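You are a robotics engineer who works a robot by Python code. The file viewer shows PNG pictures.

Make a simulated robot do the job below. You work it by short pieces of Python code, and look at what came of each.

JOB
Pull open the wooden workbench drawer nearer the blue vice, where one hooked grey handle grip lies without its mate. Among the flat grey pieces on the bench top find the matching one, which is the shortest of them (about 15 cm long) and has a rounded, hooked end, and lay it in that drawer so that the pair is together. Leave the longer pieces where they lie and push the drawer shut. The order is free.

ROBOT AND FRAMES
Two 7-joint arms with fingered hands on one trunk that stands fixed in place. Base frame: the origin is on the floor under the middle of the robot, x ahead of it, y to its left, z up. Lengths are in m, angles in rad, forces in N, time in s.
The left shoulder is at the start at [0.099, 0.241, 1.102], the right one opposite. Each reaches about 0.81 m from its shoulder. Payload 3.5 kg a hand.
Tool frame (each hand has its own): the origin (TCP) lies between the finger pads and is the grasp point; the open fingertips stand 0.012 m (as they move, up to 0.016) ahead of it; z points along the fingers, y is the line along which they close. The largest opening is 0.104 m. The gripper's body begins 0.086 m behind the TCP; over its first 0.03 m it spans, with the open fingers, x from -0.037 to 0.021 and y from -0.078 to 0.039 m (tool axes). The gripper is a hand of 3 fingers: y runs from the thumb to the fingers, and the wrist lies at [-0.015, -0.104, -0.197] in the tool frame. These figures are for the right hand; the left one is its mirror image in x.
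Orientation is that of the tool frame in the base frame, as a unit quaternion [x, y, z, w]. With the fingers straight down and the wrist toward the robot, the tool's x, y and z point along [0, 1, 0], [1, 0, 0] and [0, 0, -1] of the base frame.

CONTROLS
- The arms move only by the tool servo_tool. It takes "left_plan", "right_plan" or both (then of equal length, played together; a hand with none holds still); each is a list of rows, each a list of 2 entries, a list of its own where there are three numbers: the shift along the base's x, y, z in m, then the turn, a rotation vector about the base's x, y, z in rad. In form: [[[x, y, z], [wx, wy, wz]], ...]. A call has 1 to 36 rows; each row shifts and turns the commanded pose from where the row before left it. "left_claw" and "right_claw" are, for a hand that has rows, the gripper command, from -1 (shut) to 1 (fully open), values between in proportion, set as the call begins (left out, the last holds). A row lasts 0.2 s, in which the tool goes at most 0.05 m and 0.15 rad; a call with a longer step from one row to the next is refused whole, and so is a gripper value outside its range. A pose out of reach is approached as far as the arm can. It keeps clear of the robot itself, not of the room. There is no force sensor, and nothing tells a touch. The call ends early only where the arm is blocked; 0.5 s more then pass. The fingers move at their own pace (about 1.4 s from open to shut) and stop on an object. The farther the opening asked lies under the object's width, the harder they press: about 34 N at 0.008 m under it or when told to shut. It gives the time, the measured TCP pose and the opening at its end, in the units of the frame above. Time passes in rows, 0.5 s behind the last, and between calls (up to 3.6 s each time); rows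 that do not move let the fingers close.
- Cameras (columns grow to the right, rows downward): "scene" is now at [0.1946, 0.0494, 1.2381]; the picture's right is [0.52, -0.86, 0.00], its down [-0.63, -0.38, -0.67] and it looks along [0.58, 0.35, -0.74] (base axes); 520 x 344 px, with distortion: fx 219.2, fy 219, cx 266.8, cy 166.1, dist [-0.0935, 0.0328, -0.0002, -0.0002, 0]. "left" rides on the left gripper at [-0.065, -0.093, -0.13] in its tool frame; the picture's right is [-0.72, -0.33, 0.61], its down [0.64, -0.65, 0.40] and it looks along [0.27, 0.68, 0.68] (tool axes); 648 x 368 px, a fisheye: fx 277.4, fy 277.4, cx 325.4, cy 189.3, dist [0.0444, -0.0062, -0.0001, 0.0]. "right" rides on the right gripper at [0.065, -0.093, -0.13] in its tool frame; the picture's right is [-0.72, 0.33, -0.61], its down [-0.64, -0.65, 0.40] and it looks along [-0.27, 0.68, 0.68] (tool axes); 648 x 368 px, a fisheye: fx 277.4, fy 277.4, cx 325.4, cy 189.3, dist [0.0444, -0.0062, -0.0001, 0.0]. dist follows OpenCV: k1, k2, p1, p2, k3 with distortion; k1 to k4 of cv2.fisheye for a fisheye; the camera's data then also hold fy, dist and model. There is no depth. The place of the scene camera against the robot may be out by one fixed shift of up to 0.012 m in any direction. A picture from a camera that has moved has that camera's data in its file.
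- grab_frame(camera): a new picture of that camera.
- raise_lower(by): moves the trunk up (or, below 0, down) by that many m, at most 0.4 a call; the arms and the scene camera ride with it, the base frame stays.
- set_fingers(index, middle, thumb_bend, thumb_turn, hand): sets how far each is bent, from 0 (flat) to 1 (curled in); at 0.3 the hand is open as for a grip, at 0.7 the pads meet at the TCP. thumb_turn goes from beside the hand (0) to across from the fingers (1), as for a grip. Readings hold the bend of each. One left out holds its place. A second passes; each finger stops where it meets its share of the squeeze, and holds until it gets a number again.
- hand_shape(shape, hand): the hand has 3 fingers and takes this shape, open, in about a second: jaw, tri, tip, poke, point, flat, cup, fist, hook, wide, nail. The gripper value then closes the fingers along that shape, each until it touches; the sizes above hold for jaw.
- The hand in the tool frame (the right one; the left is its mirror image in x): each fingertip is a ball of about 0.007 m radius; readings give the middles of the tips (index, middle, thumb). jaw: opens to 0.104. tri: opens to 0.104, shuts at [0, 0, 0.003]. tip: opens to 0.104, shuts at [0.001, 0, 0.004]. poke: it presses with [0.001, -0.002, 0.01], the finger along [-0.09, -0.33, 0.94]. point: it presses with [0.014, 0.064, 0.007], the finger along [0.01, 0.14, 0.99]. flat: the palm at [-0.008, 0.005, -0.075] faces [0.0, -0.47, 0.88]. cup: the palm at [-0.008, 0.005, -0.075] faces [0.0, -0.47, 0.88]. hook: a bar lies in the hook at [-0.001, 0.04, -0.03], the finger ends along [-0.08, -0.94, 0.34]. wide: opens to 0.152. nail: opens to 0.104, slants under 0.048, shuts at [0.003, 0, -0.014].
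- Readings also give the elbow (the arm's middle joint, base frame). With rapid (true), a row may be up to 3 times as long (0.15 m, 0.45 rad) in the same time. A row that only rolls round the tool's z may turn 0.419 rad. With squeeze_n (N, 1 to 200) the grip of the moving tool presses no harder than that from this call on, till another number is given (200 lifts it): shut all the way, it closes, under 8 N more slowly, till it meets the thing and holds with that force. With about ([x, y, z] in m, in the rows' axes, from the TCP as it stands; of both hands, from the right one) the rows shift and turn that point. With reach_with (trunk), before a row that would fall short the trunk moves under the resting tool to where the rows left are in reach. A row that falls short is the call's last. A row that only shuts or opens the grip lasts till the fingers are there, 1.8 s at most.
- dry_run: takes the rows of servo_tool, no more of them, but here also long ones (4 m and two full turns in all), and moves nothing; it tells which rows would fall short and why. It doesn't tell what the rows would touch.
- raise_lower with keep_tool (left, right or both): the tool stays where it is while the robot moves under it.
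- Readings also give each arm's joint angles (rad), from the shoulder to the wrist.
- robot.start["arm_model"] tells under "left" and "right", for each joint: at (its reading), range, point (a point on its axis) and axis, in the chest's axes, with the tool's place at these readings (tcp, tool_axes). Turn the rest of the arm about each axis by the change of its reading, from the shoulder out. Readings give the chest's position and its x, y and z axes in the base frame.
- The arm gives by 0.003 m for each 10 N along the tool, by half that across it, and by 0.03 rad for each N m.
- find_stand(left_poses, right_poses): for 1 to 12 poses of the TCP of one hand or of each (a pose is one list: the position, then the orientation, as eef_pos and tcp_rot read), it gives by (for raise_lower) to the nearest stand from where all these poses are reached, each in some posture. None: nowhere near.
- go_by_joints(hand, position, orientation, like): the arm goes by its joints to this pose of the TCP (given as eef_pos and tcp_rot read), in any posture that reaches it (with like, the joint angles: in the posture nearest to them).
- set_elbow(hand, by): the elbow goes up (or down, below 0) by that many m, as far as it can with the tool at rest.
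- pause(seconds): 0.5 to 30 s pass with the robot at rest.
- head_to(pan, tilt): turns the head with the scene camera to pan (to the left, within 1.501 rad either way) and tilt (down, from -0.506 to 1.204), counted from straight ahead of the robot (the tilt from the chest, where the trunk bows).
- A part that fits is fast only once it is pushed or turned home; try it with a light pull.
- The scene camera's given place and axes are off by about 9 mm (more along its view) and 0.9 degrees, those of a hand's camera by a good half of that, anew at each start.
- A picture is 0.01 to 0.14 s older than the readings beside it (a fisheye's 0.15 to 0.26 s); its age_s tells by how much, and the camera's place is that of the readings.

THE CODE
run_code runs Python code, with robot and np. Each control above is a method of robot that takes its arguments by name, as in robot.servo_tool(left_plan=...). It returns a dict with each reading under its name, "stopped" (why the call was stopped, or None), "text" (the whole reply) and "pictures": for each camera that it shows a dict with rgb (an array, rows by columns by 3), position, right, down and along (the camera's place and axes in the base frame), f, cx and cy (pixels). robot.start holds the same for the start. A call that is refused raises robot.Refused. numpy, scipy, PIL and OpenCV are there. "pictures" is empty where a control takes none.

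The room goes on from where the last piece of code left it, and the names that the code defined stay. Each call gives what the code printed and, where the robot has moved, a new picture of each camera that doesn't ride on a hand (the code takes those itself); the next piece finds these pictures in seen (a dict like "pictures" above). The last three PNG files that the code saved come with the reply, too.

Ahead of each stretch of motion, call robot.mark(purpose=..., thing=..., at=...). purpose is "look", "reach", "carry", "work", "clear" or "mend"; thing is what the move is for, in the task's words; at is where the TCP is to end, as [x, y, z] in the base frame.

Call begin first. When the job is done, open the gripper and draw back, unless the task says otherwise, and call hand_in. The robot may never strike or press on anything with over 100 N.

Request:
begin()

```text
The code runs in /workdir/runs/start0.
clock: 0.0
left_eef_pos: [0.4884, 0.289, 1.1577]
left_tcp_rot: [0.707, 0.707, 0.0, 0.0]
left_finger_gap: 0.1036
left_shape: jaw
left_bend: [0.3, 0.3, 0.3, 0.97]
left_fingertips: [[-0.0066, 0.0579, 0.0031], [0.0104, 0.0588, 0.0041], [-0.0004, -0.0588, 0.0018]]
left_joint angles: [1.909, 0.918, -0.764, 1.895, 1.37, -2.011, 0.803]
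left_elbow: [0.2928, 0.4682, 1.1449]
right_eef_pos: [0.4369, -0.0687, 1.1452]
right_tcp_rot: [0.707, 0.707, 0.0, 0.0]
right_finger_gap: 0.1037
right_shape: jaw
right_bend: [0.3, 0.3, 0.3, 0.97]
right_fingertips: [[0.0062, 0.058, 0.003], [-0.0108, 0.0588, 0.0032], [0.0001, -0.0583, 0.0022]]
right_joint angles: [2.166, 0.396, -1.086, 1.967, 1.47, -2.011, 1.487]
right_elbow: [0.3636, -0.3327, 1.2185]
trunk travel left (down, up): [-0.2, 0.554]
chest position: [0.0786, 0.0001, 1.1065]
chest axes: [[0.9752, -0.0002, -0.2213], [0.0002, 1.0, 0.0], [0.2213, 0.0, 0.9752]]
head pan, tilt: [0.543, 0.833]
at 0 s; pictures: scene
```

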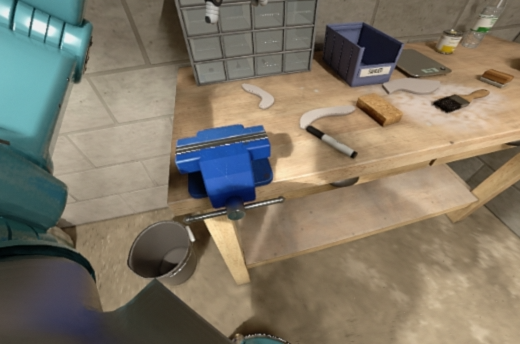

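```python
import numpy as np, cv2
from PIL import Image
print(robot.start.keys())
for k,v in robot.start.items():
    if k not in('pictures','text'): print(k,v)
def save(p,name,s=2):
    im=Image.fromarray(p['rgb']); im=im.resize((int(im.width*s),int(im.height*s)),Image.LANCZOS); im.save(name)
P={}
for c in ['scene','left','right']:
    r=robot.grab_frame(camera=c)
    p=r['pictures'][c]; P[c]=p
    print(c,{k:v for k,v in p.items() if k!='rgb'})
    save(p,c+'0.png',3 if c=='scene' else 2)
```

```text
dict_keys(['stopped', 'text', 'clock', 'left_eef_pos', 'left_tcp_rot', 'left_finger_gap', 'left_shape', 'left_bend', 'left_fingertips', 'left_joint angles', 'left_elbow', 'right_eef_pos', 'right_tcp_rot', 'right_finger_gap', 'right_shape', 'right_bend', 'right_fingertips', 'right_joint angles', 'right_elbow', 'trunk travel left (down, up)', 'chest position', 'chest axes', 'head pan, tilt', 'pictures', 'arm_model'])
stopped None
clock 0.0
left_eef_pos [0.4884, 0.289, 1.1577]
left_tcp_rot [0.707, 0.707, 0.0, 0.0]
left_finger_gap 0.1036
left_shape jaw
left_bend [0.3, 0.3, 0.3, 0.97]
left_fingertips [[-0.0066, 0.0579, 0.0031], [0.0104, 0.0588, 0.0041], [-0.0004, -0.0588, 0.0018]]
left_joint angles [1.909, 0.918, -0.764, 1.895, 1.37, -2.011, 0.803]
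left_elbow [0.2928, 0.4682, 1.1449]
right_eef_pos [0.4369, -0.0687, 1.1452]
right_tcp_rot [0.707, 0.707, 0.0, 0.0]
right_finger_gap 0.1037
right_shape jaw
right_bend [0.3, 0.3, 0.3, 0.97]
right_fingertips [[0.0062, 0.058, 0.003], [-0.0108, 0.0588, 0.0032], [0.0001, -0.0583, 0.0022]]
right_joint angles [2.166, 0.396, -1.086, 1.967, 1.47, -2.011, 1.487]
right_elbow [0.3636, -0.3327, 1.2185]
trunk travel left (down, up) [-0.2, 0.554]
chest position [0.0786, 0.0001, 1.1065]
chest axes [[0.9752, -0.0002, -0.2213], [0.0002, 1.0, 0.0], [0.2213, 0.0, 0.9752]]
head pan, tilt [0.543, 0.833]
arm_model {'left': {'at': [1.91026, 0.91787, -0.76393, 1.89473, 1.36973, -2.0101, 0.80303], 'range': [[-1.15192, 2.96706], [-0.40143, 2.56563], [-2.56563, 2.56563], [0.03491, 2.51327], [-2.86234, 2.86234], [-2.00713, 2.00713], [-3.00197, 3.00197]], 'point': [[0.02, 0.1735, 0.0], [0.02, 0.2405, 0.0], [0.0718, 0.3124, 0.0183], [0.2007, 0.468, 0.0858], [0.2261, 0.4278, 0.1665], [0.2414, 0.3045, 0.3093], [0.2834, 0.3045, 0.2738]], 'axis': [[0.0, -1.0, 0.0], [-0.3329, 0.0, 0.9429], [-0.5728, -0.7943, -0.2023], [0.7712, -0.4386, -0.4614], [-0.081, 0.6512, -0.7546], [-0.4647, -0.6944, -0.5494], [-0.7636, 0.0001, 0.6457]], 'slides': [False, False, False, False, False, False, False], 'tcp': [0.3869, 0.2894, 0.1401], 'tool_axes': [[0.0002, 1.0, 0.0], [0.9752, -0.0002, 0.2213], [0.2213, 0.0, -0.9752]]}, 'right': {'at': [2.16683, 0.39584, -1.08612, 1.96734, 1.46939, -2.00992, 1.48737], 'range': [[-1.15192, 2.96706], [-0.40143, 2.56563], [-2.56563, 2.56563], [0.03491, 2.51327], [-2.86234, 2.86234], [-2.00713, 2.00713], [-3.00197, 3.00197]], 'point': [[0.02, -0.1735, 0.0], [0.02, -0.2405, 0.0], [0.0891, -0.2754, 0.0469], [0.2509, -0.3333, 0.1728], [0.2468, -0.2541, 0.2225], [0.1946, -0.0834, 0.2854], [0.2366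, -0.0834, 0.2499]], 'axis': [[0.0, -1.0, 0.0], [0.5613, 0.0, -0.8276], [0.7636, -0.3855, 0.5179], [-0.6453, -0.4299, 0.6315], [-0.2758, 0.902, 0.3322], [0.6434, -0.0836, 0.761], [0.7637, -0.0001, -0.6456]], 'slides': [False, False, False, False, False, False, False], 'tcp': [0.3401, -0.0683, 0.1162], 'tool_axes': [[0.0002, 1.0, 0.0001], [0.9752, -0.0002, 0.2213], [0.2213, 0.0, -0.9752]]}}
scene {'position': array([0.1946, 0.0494, 1.2381]), 'right': array([ 0.5159, -0.8566,  0.    ]), 'down': array([-0.6338, -0.3817, -0.6728]), 'along': array([ 0.5763,  0.3471, -0.7399]), 'f': 219.2, 'cx': 266.8, 'cy': 166.1, 'fy': 219.0, 'dist': array([-0.0935,  0.0328, -0.0002, -0.0002,  0.    ]), 'model': 'radial', 'age_s': 0.13}
left {'position': array([0.3966, 0.2237, 1.2861]), 'right': array([-0.3264, -0.7181, -0.6146]), 'down': array([-0.6525,  0.6416, -0.4032]), 'along': array([ 0.6839,  0.2695, -0.678 ]), 'f': 277.4, 'cx': 325.4, 'cy': 189.3, 'fy': 277.4, 'dist': array([ 0.0444, -0.0062, -0.0001,  0.    ]), 'model': 'fisheye', 'age_s': 0.161}
right {'position': array([ 0.3451, -0.0024,  1.2736]), 'right': array([ 0.3276, -0.7195,  0.6124]), 'down': array([-0.6527, -0.641 , -0.4039]), 'along': array([ 0.6832, -0.2674, -0.6796]), 'f': 277.4, 'cx': 325.4, 'cy': 189.3, 'fy': 277.4, 'dist': array([ 0.0444, -0.0062, -0.0001,  0.    ]), 'model': 'fisheye', 'age_s': 0.226}
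at 0 s; pictures: scene0.png, left0.png, right0.png
```

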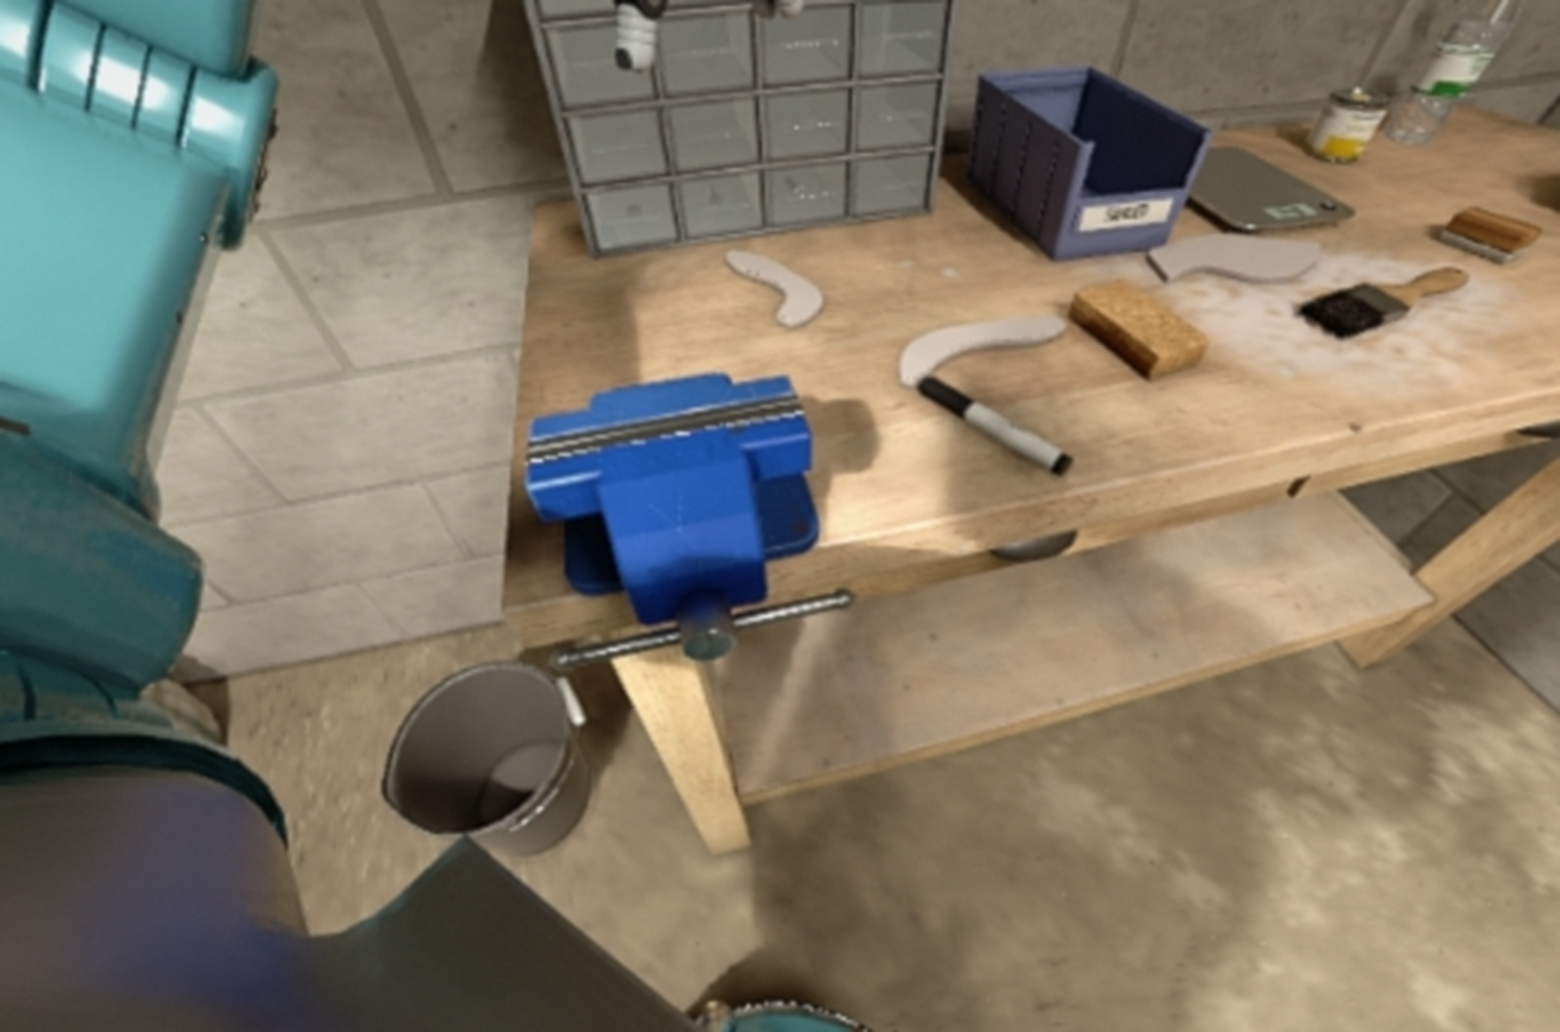

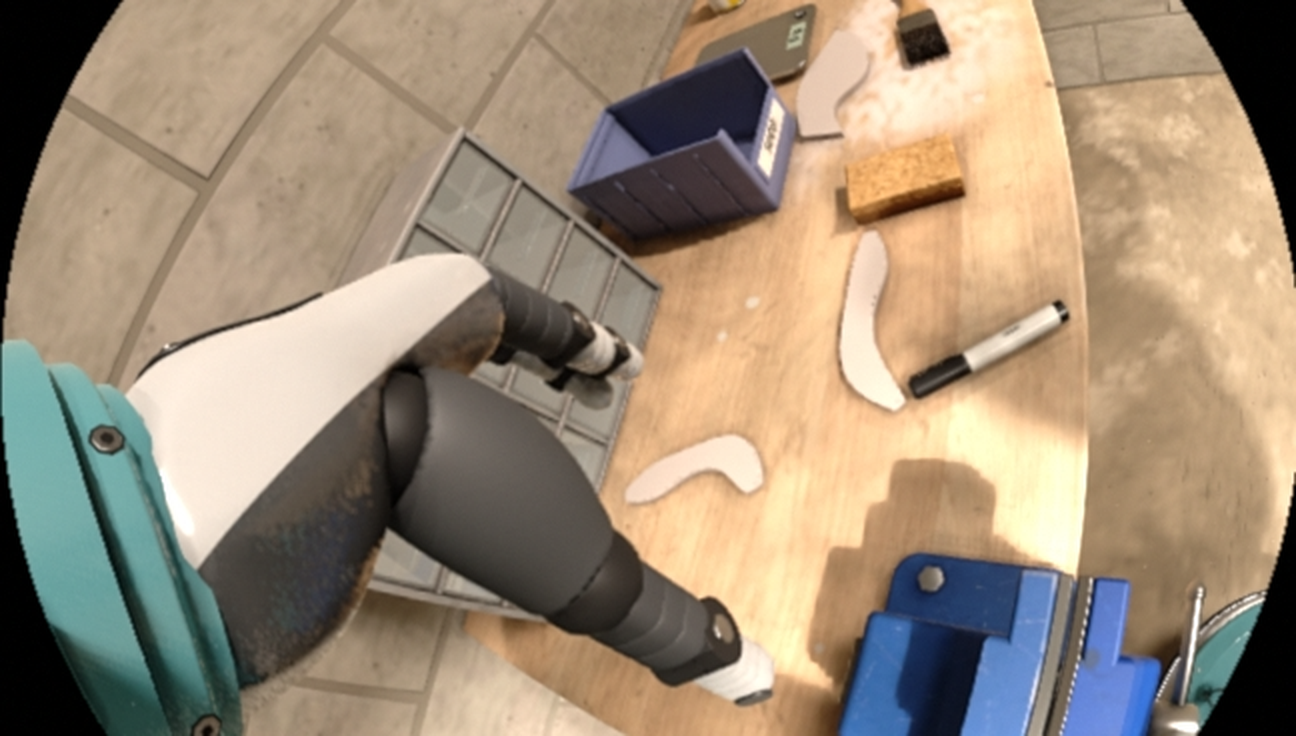

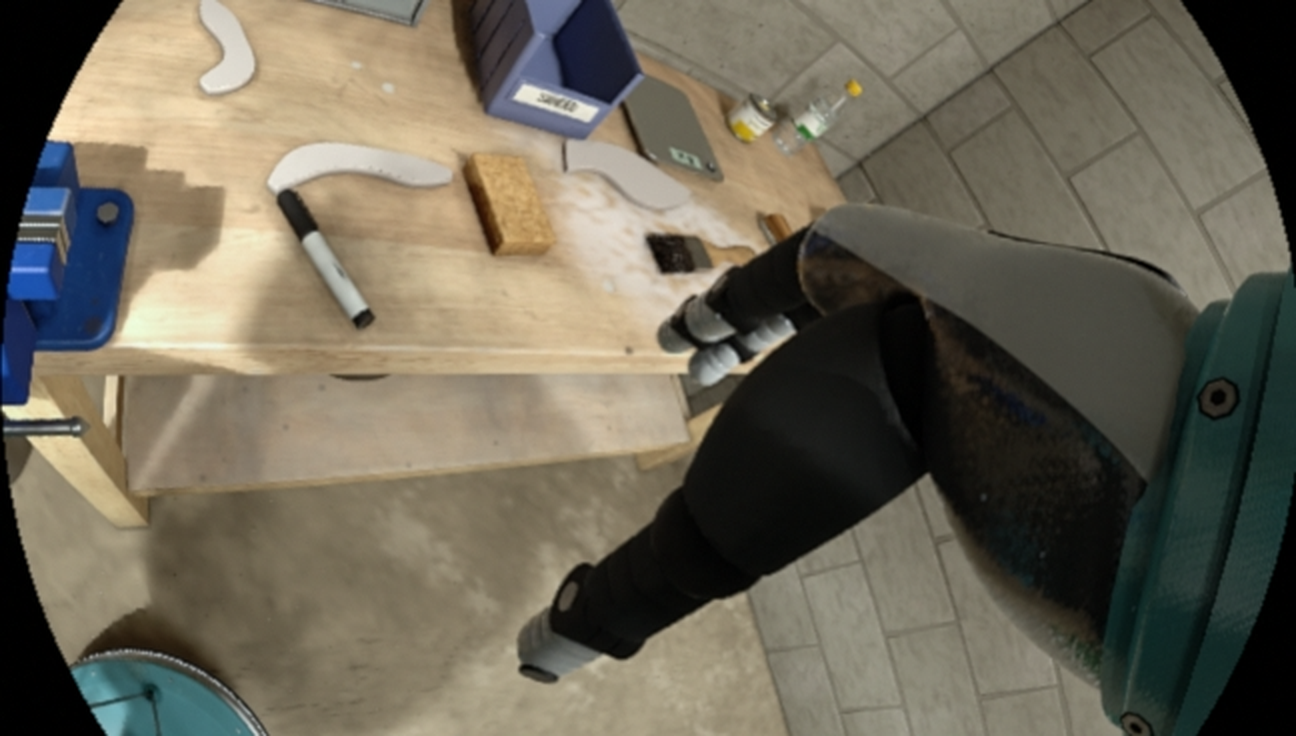

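```python
def ray(p,u,v):
    K=np.array([[p['f'],0,p['cx']],[0,p.get('fy',p['f']),p['cy']],[0,0,1.]])
    pt=np.array([[[u,v]]],float)
    if p['model']=='fisheye':
        xd=(u-p['cx'])/p['f']; yd=(v-p['cy'])/p['fy']; td=np.hypot(xd,yd); k=p['dist']; t=td
        for i in range(30):
            f=t*(1+k[0]*t**2+k[1]*t**4+k[2]*t**6+k[3]*t**8)-td
            t-=f/(1+3*k[0]*t**2+5*k[1]*t**4+7*k[2]*t**6+9*k[3]*t**8)
        s=np.sin(t)/max(td,1e-9); c=np.array([xd*s,yd*s,np.cos(t)])
    else:
        x,y=cv2.undistortPointsIter(pt,K,np.array(p['dist']),None,None,(3,100,1e-10))[0,0]; c=np.array([x,y,1.])
    d=c[0]*np.array(p['right'])+c[1]*np.array(p['down'])+c[2]*np.array(p['along'])
    return np.array(p['position']),d/np.linalg.norm(d)
def proj(p,X):
    X=np.atleast_2d(X)-p['position']; c=np.stack([X@p['right'],X@p['down'],X@p['along']],1); k=p['dist']
    if p['model']=='fisheye':
        r=np.hypot(c[:,0],c[:,1]); t=np.arctan2(r,c[:,2]); td=t*(1+k[0]*t**2+k[1]*t**4+k[2]*t**6+k[3]*t**8)
        x=c[:,0]/r*td; y=c[:,1]/r*td
    else:
        x=c[:,0]/c[:,2]; y=c[:,1]/c[:,2]; r2=x*x+y*y; g=1+k[0]*r2+k[1]*r2**2+k[4]*r2**3
        x,y=x*g+2*k[2]*x*y+k[3]*(r2+2*x*x), y*g+k[2]*(r2+2*y*y)+2*k[3]*x*y
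    return np.stack([p['f']*x+p['cx'],p['fy']*y+p['cy']],1)
def tri(obs):
    A=np.zeros((3,3));b=np.zeros(3);R=[]
    for p,u,v in obs:
        o,d=ray(p,u,v);M=np.eye(3)-np.outer(d,d);A+=M;b+=M@o;R.append((o,M))
    X=np.linalg.solve(A,b)
    return X,[round(float(np.linalg.norm(M@(X-o))),4) for o,M in R]
def onz(p,u,v,z):
    o,d=ray(p,u,v); return o+d*(z-o[2])/d[2]
def onx(p,u,v,x):
    o,d=ray(p,u,v); return o+d*(x-o[0])/d[0]
def un(u,s): return (u+.5)/s-.5
S,L,Rr=P['scene'],P['left'],P['right']
def T(s=None,l=None,r=None):
    o=[]
    if s:o.append((S,un(s[0],3),un(s[1],3)))
    if l:o.append((L,un(l[0],2),un(l[1],2)))
    if r:o.append((Rr,un(r[0],2),un(r[1],2)))
    return tri(o)
np.set_printoptions(precision=4,suppress=True)
print('spot1',T((949,272),(752,303),(388,88)))
print('spot2',T((906,264),(722,336),(356,66)))
print('marker end',T((1062,463),(1062,311),(364,319)))
print('marker cap',T((925,385),(915,388),(284,196)))
print('long tip',T((1066,324),(871,231),(453,176)))
print('long hook',T((908,386),(900,408),(272,191)))
print('short hook end',T((787,325),(752,493),(208,93)))
print('short tip',T((726,256),(627,498)))
print('knot',T((1355,427),None,(629,350)))
print('bolt',T(None,(930,578),(107,212)))
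print('cab corner',T((932,212),(661,289),(415,25)))
def crop(p,u0,v0,u1,v1,name,s=8):
    im=Image.fromarray(p['rgb'][v0:v1,u0:u1]); im.resize((im.width*s,im.height*s),Image.BICUBIC).save(name)
crop(S,280,140,460,220,'a.png',8)
crop(L,300,190,400,270,'b.png',10)
crop(Rr,120,150,240,210,'c.png',10)
```

```text
spot1 (array([0.7599, 0.2384, 0.9204]), [0.0129, 0.0109, 0.0021])
spot2 (array([0.7522, 0.2794, 0.9213]), [0.0119, 0.0102, 0.0017])
marker end (array([0.5523, 0.0707, 0.9243]), [0.0121, 0.0085, 0.0038])
marker cap (array([0.5826, 0.1859, 0.9258]), [0.0114, 0.0076, 0.0041])
long tip (array([0.726 , 0.1172, 0.9226]), [0.0143, 0.0101, 0.0043])
long hook (array([0.5842, 0.2012, 0.9169]), [0.0128, 0.0095, 0.0034])
short hook end (array([0.6098, 0.3285, 0.9149]), [0.0123, 0.0122, 0.0004])
short tip (array([0.672 , 0.4323, 0.9267]), [0.0075, 0.0075])
knot (array([ 0.6675, -0.1025,  0.958 ]), [0.0061, 0.0061])
bolt (array([0.4674, 0.2601, 0.9311]), [0.0005, 0.0005])
cab corner (array([0.8624, 0.3017, 0.9263]), [0.0141, 0.0135, 0.0012])
at 0 s; pictures: a.png, b.png, c.png
```

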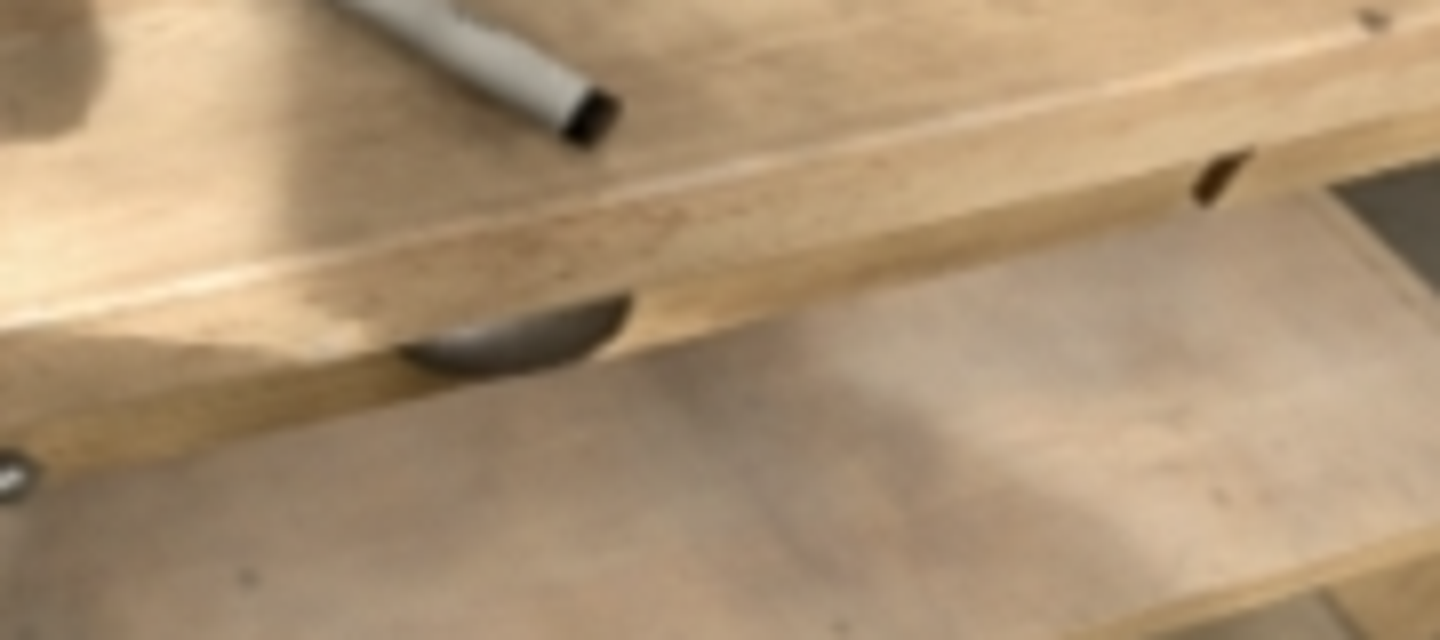

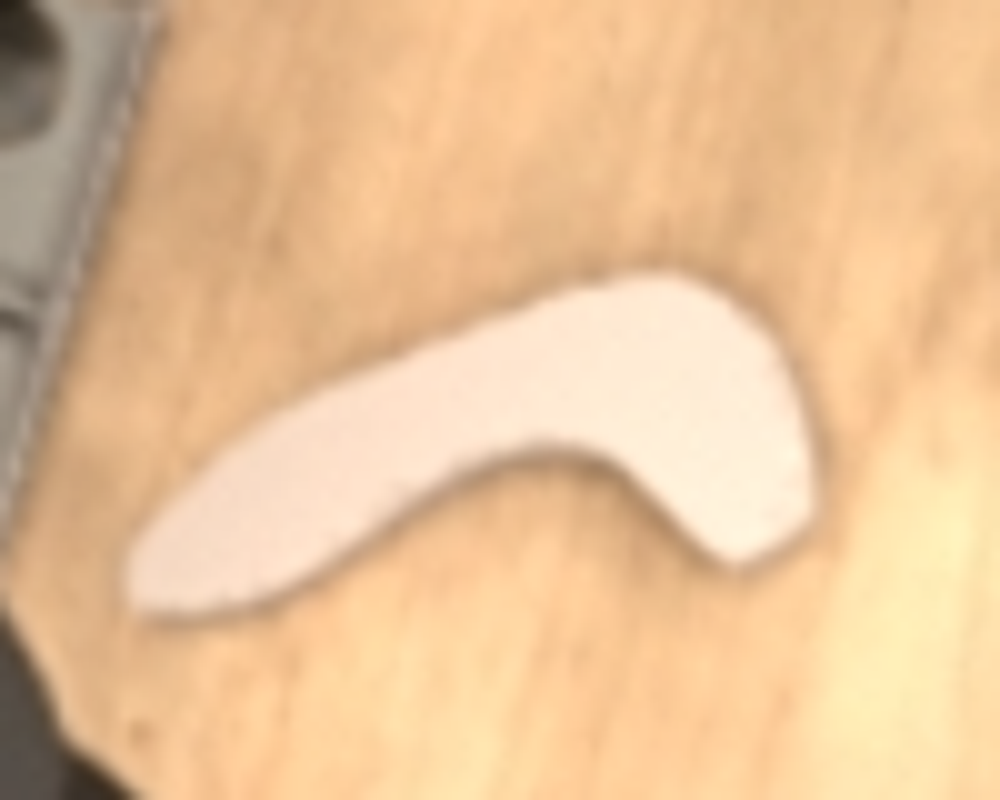

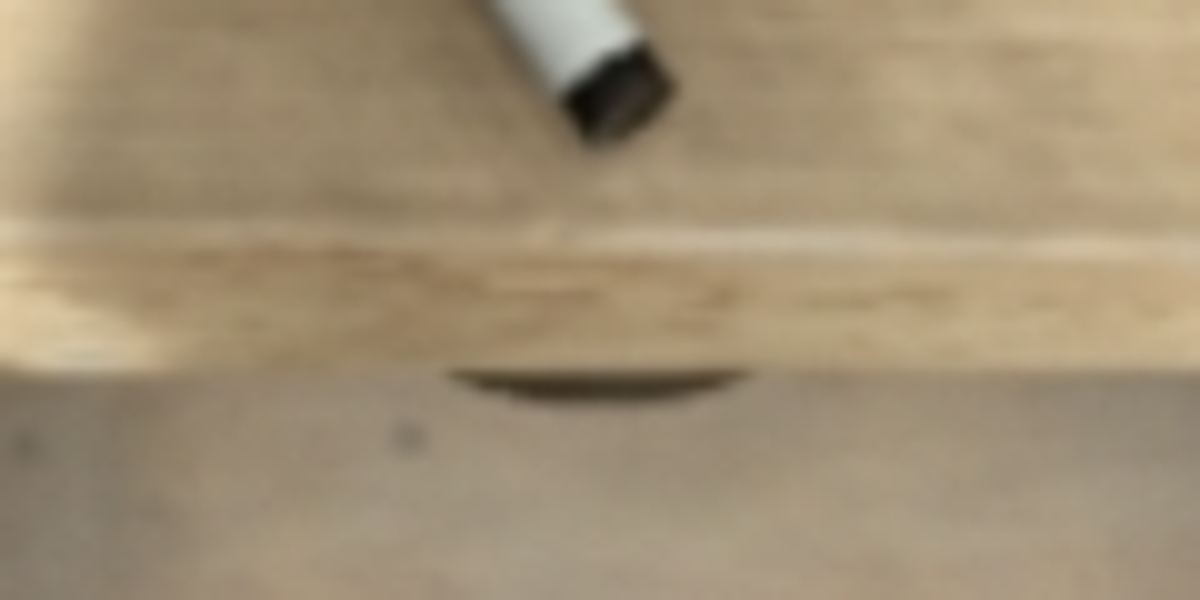

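```python
def ortho(p,z,x0=0.25,x1=1.05,y0=-0.4,y1=0.6,res=0.001,grid=0.1):
    xs=np.arange(x1,x0,-res); ys=np.arange(y1,y0,-res)
    X,Y=np.meshgrid(xs,ys,indexing='ij')
    pts=np.stack([X.ravel(),Y.ravel(),np.full(X.size,z)],1)
    uv=proj(p,pts).astype(np.float32).reshape(X.shape+(2,))
    front=((pts-p['position'])@p['along']>0.02).reshape(X.shape)
    im=cv2.remap(p['rgb'],uv[...,0],uv[...,1],cv2.INTER_CUBIC); im[~front]=0
    im=im.copy()
    for x in np.arange(np.ceil(x0/grid)*grid,x1,grid):
        r=int(round((x1-x)/res)); cv2.line(im,(0,r),(im.shape[1],r),(0,255,0),1); cv2.putText(im,'%.2f'%x,(2,r-2),0,0.45,(255,0,0),1)
    for y in np.arange(np.ceil(y0/grid)*grid,y1,grid):
        c=int(round((y1-y)/res)); cv2.line(im,(c,0),(c,im.shape[0]),(0,255,0),1); cv2.putText(im,'%.2f'%y,(c+2,12),0,0.45,(255,0,0),1)
    return im
for c in P: Image.fromarray(ortho(P[c],0.915)).save('o_'+c+'.png')
```

```text
at 0 s; pictures: o_scene.png, o_left.png, o_right.png
```

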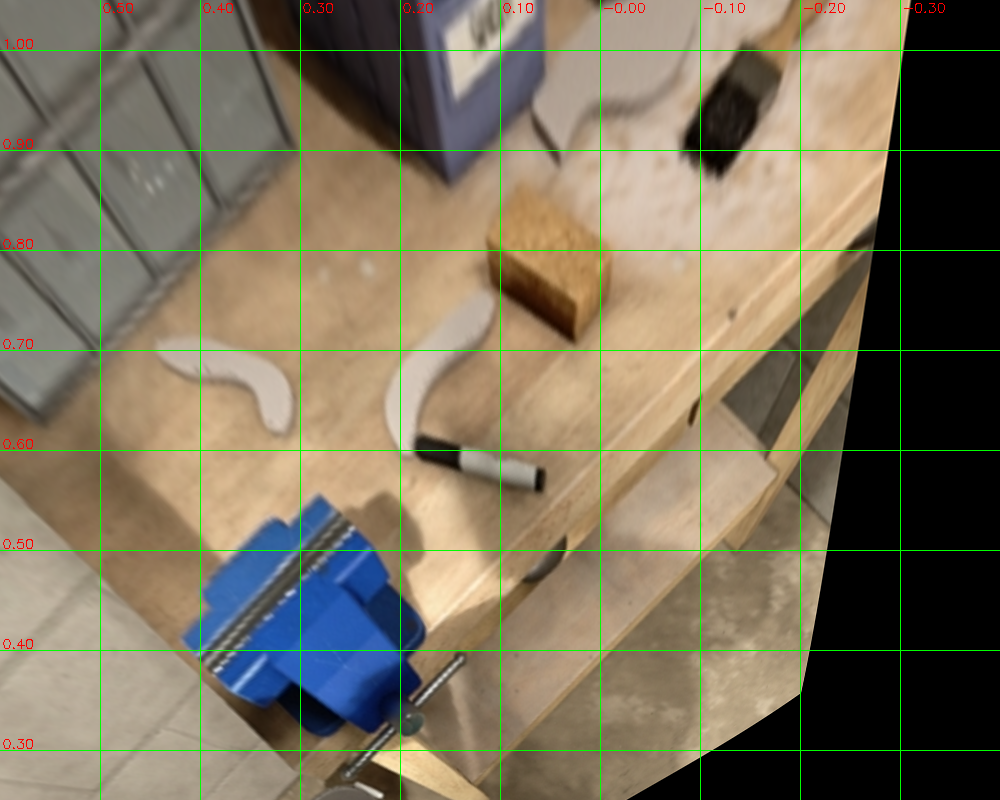

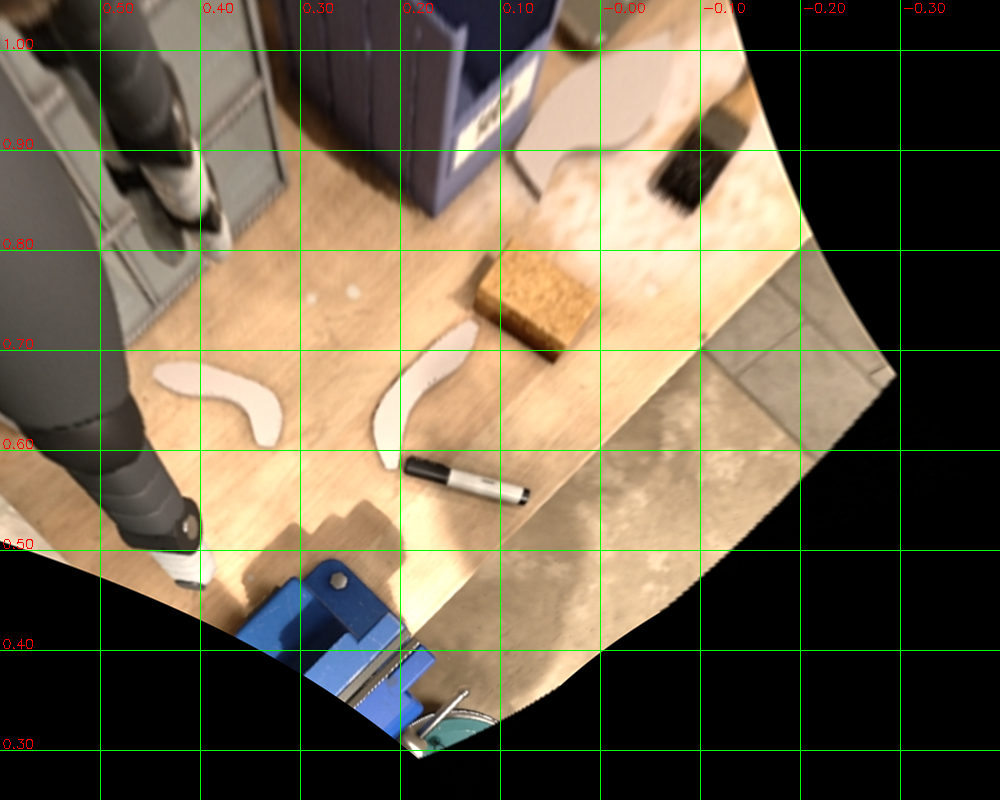

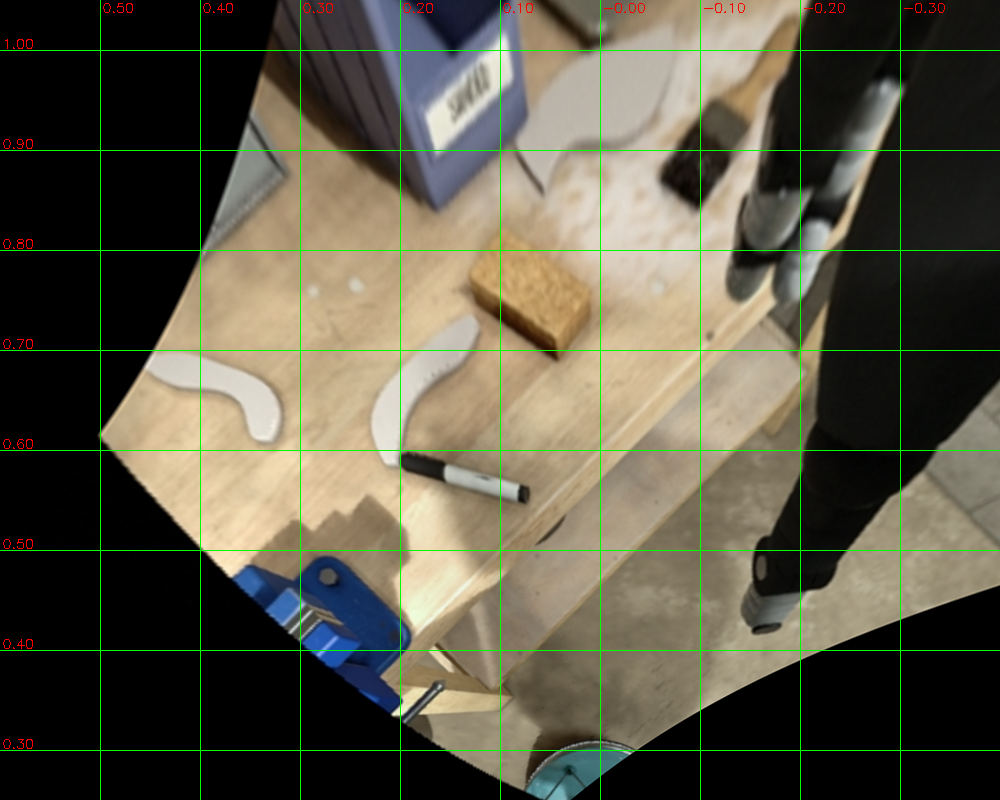

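```python
from scipy.spatial.transform import Rotation as Rot
st=robot.start
def tips_world(r,h):
    R=Rot.from_quat(r[h+'_tcp_rot']).as_matrix()
    return np.array(r[h+'_eef_pos'])+np.array(r[h+'_fingertips'])@R.T
def overlay(p,pts,name,s=3,box=None,rad=None):
    im=cv2.resize(p['rgb'],None,fx=s,fy=s,interpolation=cv2.INTER_CUBIC)
    for X,uv in zip(np.atleast_2d(pts),proj(p,pts)):
        c=(int(round((uv[0]+.5)*s-.5)),int(round((uv[1]+.5)*s-.5)))
        cv2.circle(im,c,2,(255,0,0),-1)
        if rad: cv2.circle(im,c,int(rad/np.linalg.norm(X-p['position'])*p['f']*s),(255,0,0),1)
    if box: im=im[box[1]*s:box[3]*s,box[0]*s:box[2]*s]
    Image.fromarray(im).save(name)
overlay(L,tips_world(st,'left'),'a.png',5,(240,130,420,368),0.007)
overlay(Rr,tips_world(st,'right'),'b.png',5,(240,130,420,368),0.007)
overlay(S,tips_world(st,'left'),'c.png',8,(180,0,300,60),0.007)
a=onz(L,un(1082,2),un(560,2),0.915); b=onz(L,un(1038,2),un(20,2),0.915); print(a,b,(b-a)/np.linalg.norm(b-a))
for nm,p,pts in [('S',S,[(280+u/8,140+v/8) for u,v in[(0,325),(600,200),(1440,10),(0,430),(400,347),(1250,150),(0,490),(600,362),(1320,187),(500,376),(402,350),(633,297)]]),('R',Rr,[(120+u/10,150+v/10) for u,v in[(600,238),(600,372),(600,402),(445,373),(755,373)]])]:
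    for u,v in pts:
        o,d=ray(p,u-.5,v-.5); n=np.array([0.714,0.70,0]); e=np.array([0.70,-0.714,0])
        print(nm,round(u),round(v),'o',np.array([o@e,o@n,o[2]]),'de/dn %.3f dz/dn %.3f'%(d@e/(d@n),d[2]/(d@n)), 'z@n=.428: %.3f'%(o[2]+(0.428-o@n)*d[2]/(d@n)))
```

```text
[0.4198 0.1793 0.915 ] [ 0.7856 -0.183   0.915 ] [ 0.7105 -0.7037  0.    ]
S 280 181 o [0.1009 0.1735 1.2381] de/dn 0.338 dz/dn -1.316 z@n=.428: 0.903
S 355 165 o [0.1009 0.1735 1.2381] de/dn 0.975 dz/dn -1.299 z@n=.428: 0.908
S 460 141 o [0.1009 0.1735 1.2381] de/dn 2.057 dz/dn -1.248 z@n=.428: 0.921
S 280 194 o [0.1009 0.1735 1.2381] de/dn 0.346 dz/dn -1.493 z@n=.428: 0.858
S 330 183 o [0.1009 0.1735 1.2381] de/dn 0.795 dz/dn -1.488 z@n=.428: 0.859
S 436 159 o [0.1009 0.1735 1.2381] de/dn 1.921 dz/dn -1.446 z@n=.428: 0.870
S 280 201 o [0.1009 0.1735 1.2381] de/dn 0.351 dz/dn -1.607 z@n=.428: 0.829
S 355 185 o [0.1009 0.1735 1.2381] de/dn 1.076 dz/dn -1.602 z@n=.428: 0.830
S 445 163 o [0.1009 0.1735 1.2381] de/dn 2.115 dz/dn -1.559 z@n=.428: 0.841
S 342 187 o [0.1009 0.1735 1.2381] de/dn 0.942 dz/dn -1.587 z@n=.428: 0.834
S 330 184 o [0.1009 0.1735 1.2381] de/dn 0.799 dz/dn -1.495 z@n=.428: 0.858
S 359 177 o [0.1009 0.1735 1.2381] de/dn 1.078 dz/dn -1.484 z@n=.428: 0.860
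R 180 174 o [0.2433 0.2447 1.2736] de/dn 0.474 dz/dn -1.961 z@n=.428: 0.914
R 180 187 o [0.2433 0.2447 1.2736] de/dn 0.525 dz/dn -2.210 z@n=.428: 0.869
R 180 190 o [0.2433 0.2447 1.2736] de/dn 0.537 dz/dn -2.272 z@n=.428: 0.857
R 164 187 o [0.2433 0.2447 1.2736] de/dn 0.390 dz/dn -2.213 z@n=.428: 0.868
R 196 187 o [0.2433 0.2447 1.2736] de/dn 0.664 dz/dn -2.210 z@n=.428: 0.869
at 0 s; pictures: a.png, b.png, c.png
```

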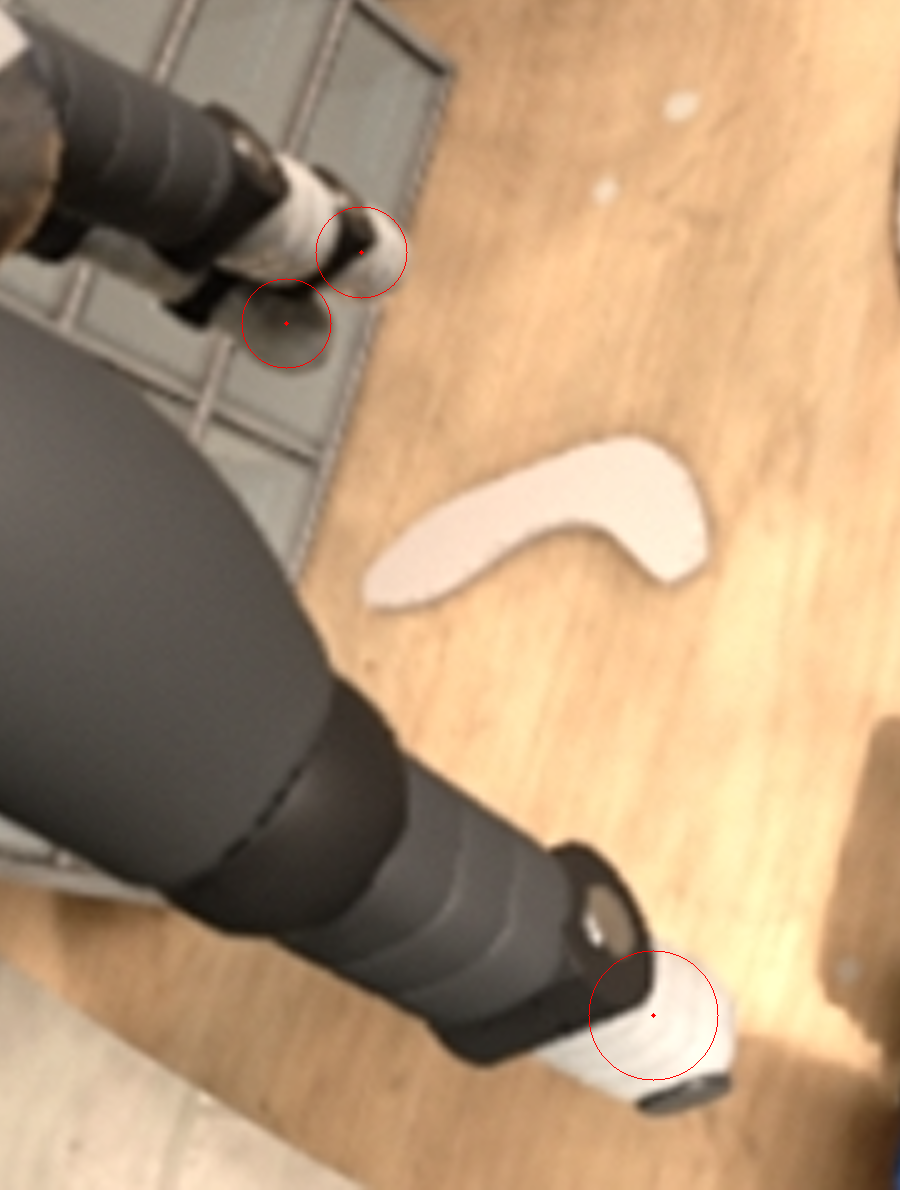

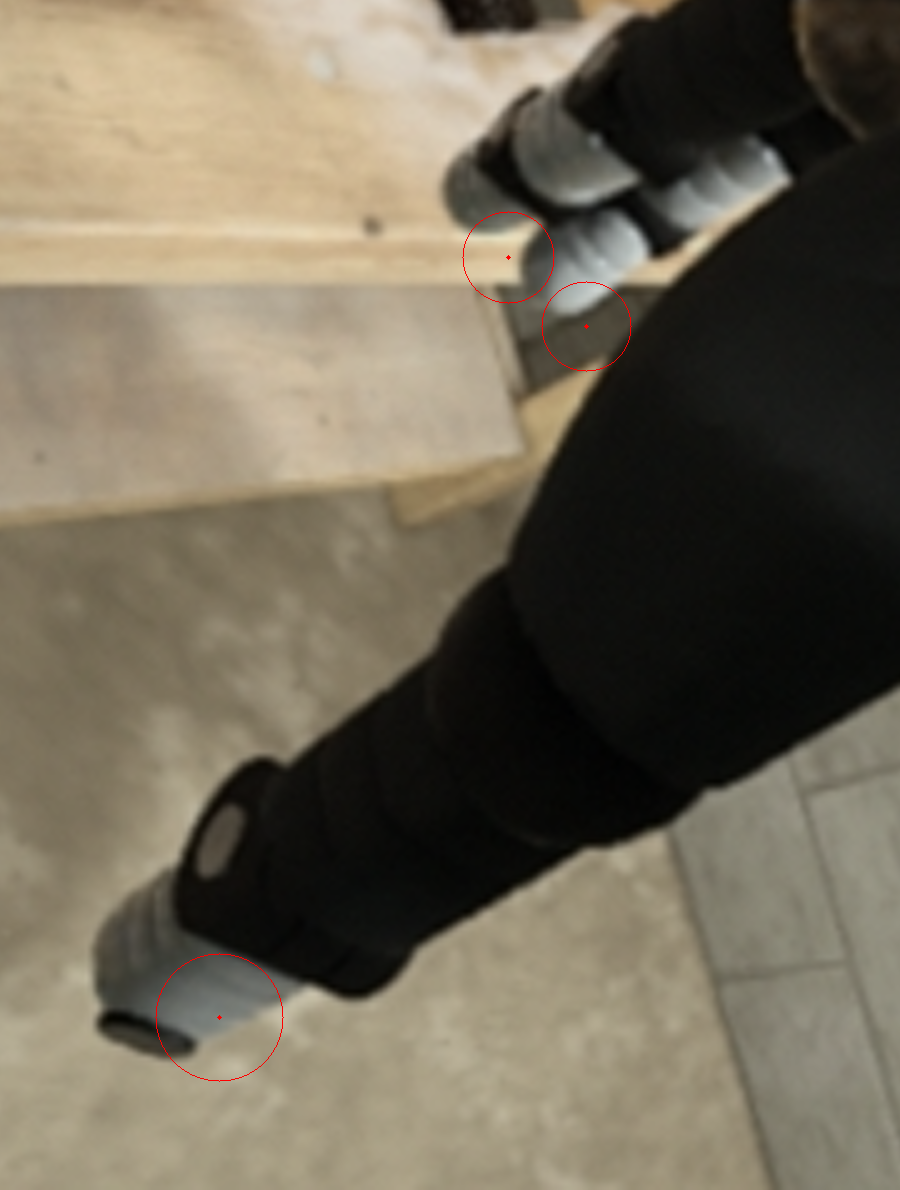

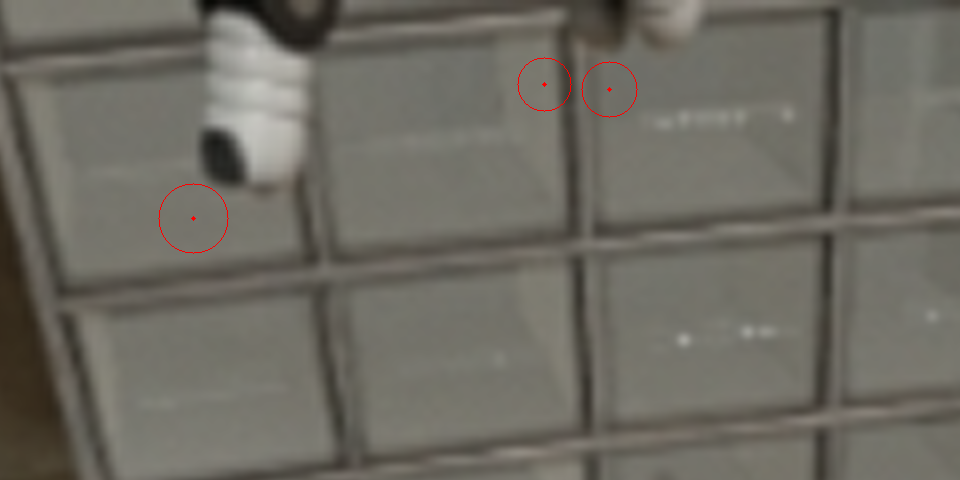

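```python
from scipy.optimize import least_squares
for c in P: P[c]['cam']=c
COR={c:np.zeros(6) for c in P}
def fix(p,cor=None):
    c=(COR if cor is None else cor)[p['cam']]
    B=np.stack([p['right'],p['down'],p['along']],1); B=Rot.from_matrix(B).as_matrix()
    q=dict(p); q['position']=np.array(p['position'])+B@c[:3]; B2=B@Rot.from_rotvec(c[3:]).as_matrix()
    q['right'],q['down'],q['along']=B2.T; return q
def o3(s=None,l=None,r=None):
    o=[]
    if s:o.append((S,un(s[0],3),un(s[1],3)))
    if l:o.append((L,un(l[0],2),un(l[1],2)))
    if r:o.append((Rr,un(r[0],2),un(r[1],2)))
    return o
PTS={'spot1':o3((949,272),(752,303),(388,88)),'spot2':o3((906,264),(722,336),(356,66)),'mend':o3((1062,463),(1062,311),(364,319)),
'ltip':o3((1066,324),(871,231),(453,176)),'lhook':o3((908,386),(900,408),(272,191)),'shook':o3((787,325),(752,493),(208,93)),'stip':o3((726,256),(627,498)),
'knot':o3((1355,427),None,(629,350)),'bolt':o3(None,(930,578),(107,212)),'cab':o3((932,212),(661,289),(415,25)),
'bin':o3((1053,259),(778,209),(486,112)),'third':o3((1166,280),(843,135),(566,172)),'vball':o3((845,599),(1199,594),(76,427)),'sp':o3((1149,377),(965,195),(494,254))}
FLAT=['spot1','spot2','knot']
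tl=tips_world(st,'left'); tr=tips_world(st,'right')
KN=[(L,tl[0],240+un(365,5),130+un(250,5)),(L,tl[1],240+un(288,5),130+un(330,5)),(L,tl[2],240+un(672,5),130+un(1035,5)),
(Rr,tr[0],240+un(487,5),130+un(187,5)),(Rr,tr[1],240+un(567,5),130+un(268,5)),(Rr,tr[2],240+un(158,5),130+un(985,5)),
(S,tl[2],180+un(258,8),un(148,8)),(S,tl[1],180+un(598,8),un(18,8)),(S,tl[0],180+un(667,8),un(16,8))]
def BA(verbose=True):
    global COR,XP
    names=list(PTS); cams=['scene','left','right']
    x0=np.concatenate([np.concatenate([COR[c] for c in cams])]+[tri([(fix(p),u,v) for p,u,v in PTS[k]])[0] for k in names])
    def f(x):
        cor={c:x[6*i:6*i+6] for i,c in enumerate(cams)}; r=[]; cache={}
        def F(p):
            if id(p) not in cache: cache[id(p)]=fix(p,cor)
            return cache[id(p)]
        X=x[18:].reshape(-1,3)
        for k,Xk in zip(names,X):
            for p,u,v in PTS[k]: r+=list((proj(F(p),Xk)[0]-[u,v])/0.8)
        for p,Xk,u,v in KN: r+=list((proj(F(p),Xk)[0]-[u,v])/1.8)
        zs=np.array([X[names.index(k),2] for k in FLAT]); r+=list((zs-zs.mean())/0.001)
        for c in cams:
            s=np.array([.008]*3+[.01]*3) if c=='scene' else np.array([.0035]*3+[.006]*3)
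            r+=list(cor[c]/s)
        return np.array(r)
    s=least_squares(f,x0,loss='soft_l1',x_scale=0.01)
    COR={c:s.x[6*i:6*i+6] for i,c in enumerate(cams)}
    XP=dict(zip(names,s.x[18:].reshape(-1,3)))
    if verbose:
        print(COR,s.cost)
        for k in names: print(k,XP[k],[np.round(proj(fix(p),XP[k])[0]-[u,v],1).tolist() for p,u,v in PTS[k]])
        print([np.round(proj(fix(p),X)[0]-[u,v],1).tolist() for p,X,u,v in KN])
BA()
n=np.array([0.7037,0.7105,0]); e=np.array([0.7105,-0.7037,0]); up=np.array([0,0,1.])
def B(X): X=np.array(X); return np.stack([X@e,X@n,X[...,2]],-1)
def W(a,b,z): return a*e+b*n+z*up
for nm,p,pts in [('S',S,[(280+u/8,140+v/8) for u,v in[(0,325),(600,200),(1440,10),(0,430),(400,347),(1250,150),(0,490),(600,362),(1320,187),(500,376),(402,350),(633,297)]]),('R',Rr,[(120+u/10,150+v/10) for u,v in[(600,238),(600,372),(600,402),(445,373),(755,373)]])]:
    for u,v in pts:
        o,d=ray(fix(p),u-.5,v-.5)
        print(nm,round(u),round(v),'o',B(o),'de/dn %.3f dz/dn %.3f'%(d@e/(d@n),d[2]/(d@n)), 'z@n=.42: %.3f'%(o[2]+(0.42-o@n)*d[2]/(d@n)))
```

```text
{'scene': array([-0.0105,  0.0065,  0.0027, -0.0137, -0.0124,  0.0107]), 'left': array([-0.0008,  0.    ,  0.0028,  0.0046, -0.0018,  0.0004]), 'right': array([ 0.0042,  0.008 ,  0.0073, -0.0011, -0.0022, -0.0028])} 15.27448903218281
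spot1 [0.7908 0.25   0.885 ] [[0.0, 0.0], [0.0, -0.1], [-0.1, -0.1]]
spot2 [0.7838 0.2946 0.885 ] [[0.3, -0.0], [0.0, 0.1], [-0.0, -0.1]]
mend [0.5638 0.0695 0.8955] [[0.5, 0.1], [-0.1, 0.1], [-0.2, -0.1]]
ltip [0.7508 0.1193 0.8907] [[-0.3, -0.3], [0.2, 0.3], [0.5, 0.0]]
lhook [0.5993 0.2093 0.8846] [[-0.3, -0.0], [0.0, -0.2], [-0.0, 0.1]]
shook [0.6315 0.3491 0.8761] [[-0.4, 0.9], [-0.0, -2.2], [-0.6, -0.2]]
stip [0.699  0.4614 0.8898] [[1.1, -0.1], [-0.1, 0.4]]
knot [ 0.7394 -0.1272  0.8851] [[-0.4, 0.0], [0.3, 0.1]]
bolt [0.4748 0.2638 0.9065] [[0.2, 0.5], [0.5, -0.2]]
cab [0.9071 0.3206 0.8872] [[-0.4, -0.1], [-0.2, -0.8], [-0.4, 0.5]]
bin [0.8641 0.163  0.8909] [[0.1, -0.1], [-0.1, 0.0], [-0.1, 0.1]]
third [0.8846 0.0497 0.8898] [[0.3, 0.3], [0.1, 0.2], [0.1, -0.4]]
vball [0.3622 0.1413 0.931 ] [[-0.2, -0.0], [-0.1, -0.2], [-0.1, 0.1]]
sp [0.7099 0.0349 0.8893] [[-0.1, 0.1], [-0.0, -0.2], [-0.0, -0.0]]
[[0.5, 1.4], [0.7, -0.2], [-1.0, -0.1], [-0.4, 2.5], [-0.1, 0.9], [0.9, -1.4], [0.1, -0.4], [0.2, -0.6], [-0.0, -0.0]]
S 280 181 o [0.0926 0.1718 1.2317] de/dn 0.332 dz/dn -1.355 z@n=.42: 0.895
S 355 165 o [0.0926 0.1718 1.2317] de/dn 0.990 dz/dn -1.362 z@n=.42: 0.894
S 460 141 o [0.0926 0.1718 1.2317] de/dn 2.135 dz/dn -1.352 z@n=.42: 0.896
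S 280 194 o [0.0926 0.1718 1.2317] de/dn 0.338 dz/dn -1.538 z@n=.42: 0.850
S 330 183 o [0.0926 0.1718 1.2317] de/dn 0.800 dz/dn -1.552 z@n=.42: 0.847
S 436 159 o [0.0926 0.1718 1.2317] de/dn 1.989 dz/dn -1.556 z@n=.42: 0.846
S 280 201 o [0.0926 0.1718 1.2317] de/dn 0.341 dz/dn -1.656 z@n=.42: 0.821
S 355 185 o [0.0926 0.1718 1.2317] de/dn 1.092 dz/dn -1.683 z@n=.42: 0.814
S 445 163 o [0.0926 0.1718 1.2317] de/dn 2.197 dz/dn -1.684 z@n=.42: 0.814
S 342 187 o [0.0926 0.1718 1.2317] de/dn 0.953 dz/dn -1.661 z@n=.42: 0.819
S 330 184 o [0.0926 0.1718 1.2317] de/dn 0.804 dz/dn -1.558 z@n=.42: 0.845
S 359 177 o [0.0926 0.1718 1.2317] de/dn 1.096 dz/dn -1.559 z@n=.42: 0.845
R 180 174 o [0.2548 0.2348 1.2681] de/dn 0.490 dz/dn -1.986 z@n=.42: 0.900
R 180 187 o [0.2548 0.2348 1.2681] de/dn 0.541 dz/dn -2.241 z@n=.42: 0.853
R 180 190 o [0.2548 0.2348 1.2681] de/dn 0.554 dz/dn -2.306 z@n=.42: 0.841
R 164 187 o [0.2548 0.2348 1.2681] de/dn 0.404 dz/dn -2.240 z@n=.42: 0.853
R 196 187 o [0.2548 0.2348 1.2681] de/dn 0.683 dz/dn -2.246 z@n=.42: 0.852
at 0 s; pictures: none, as the robot has not moved
```

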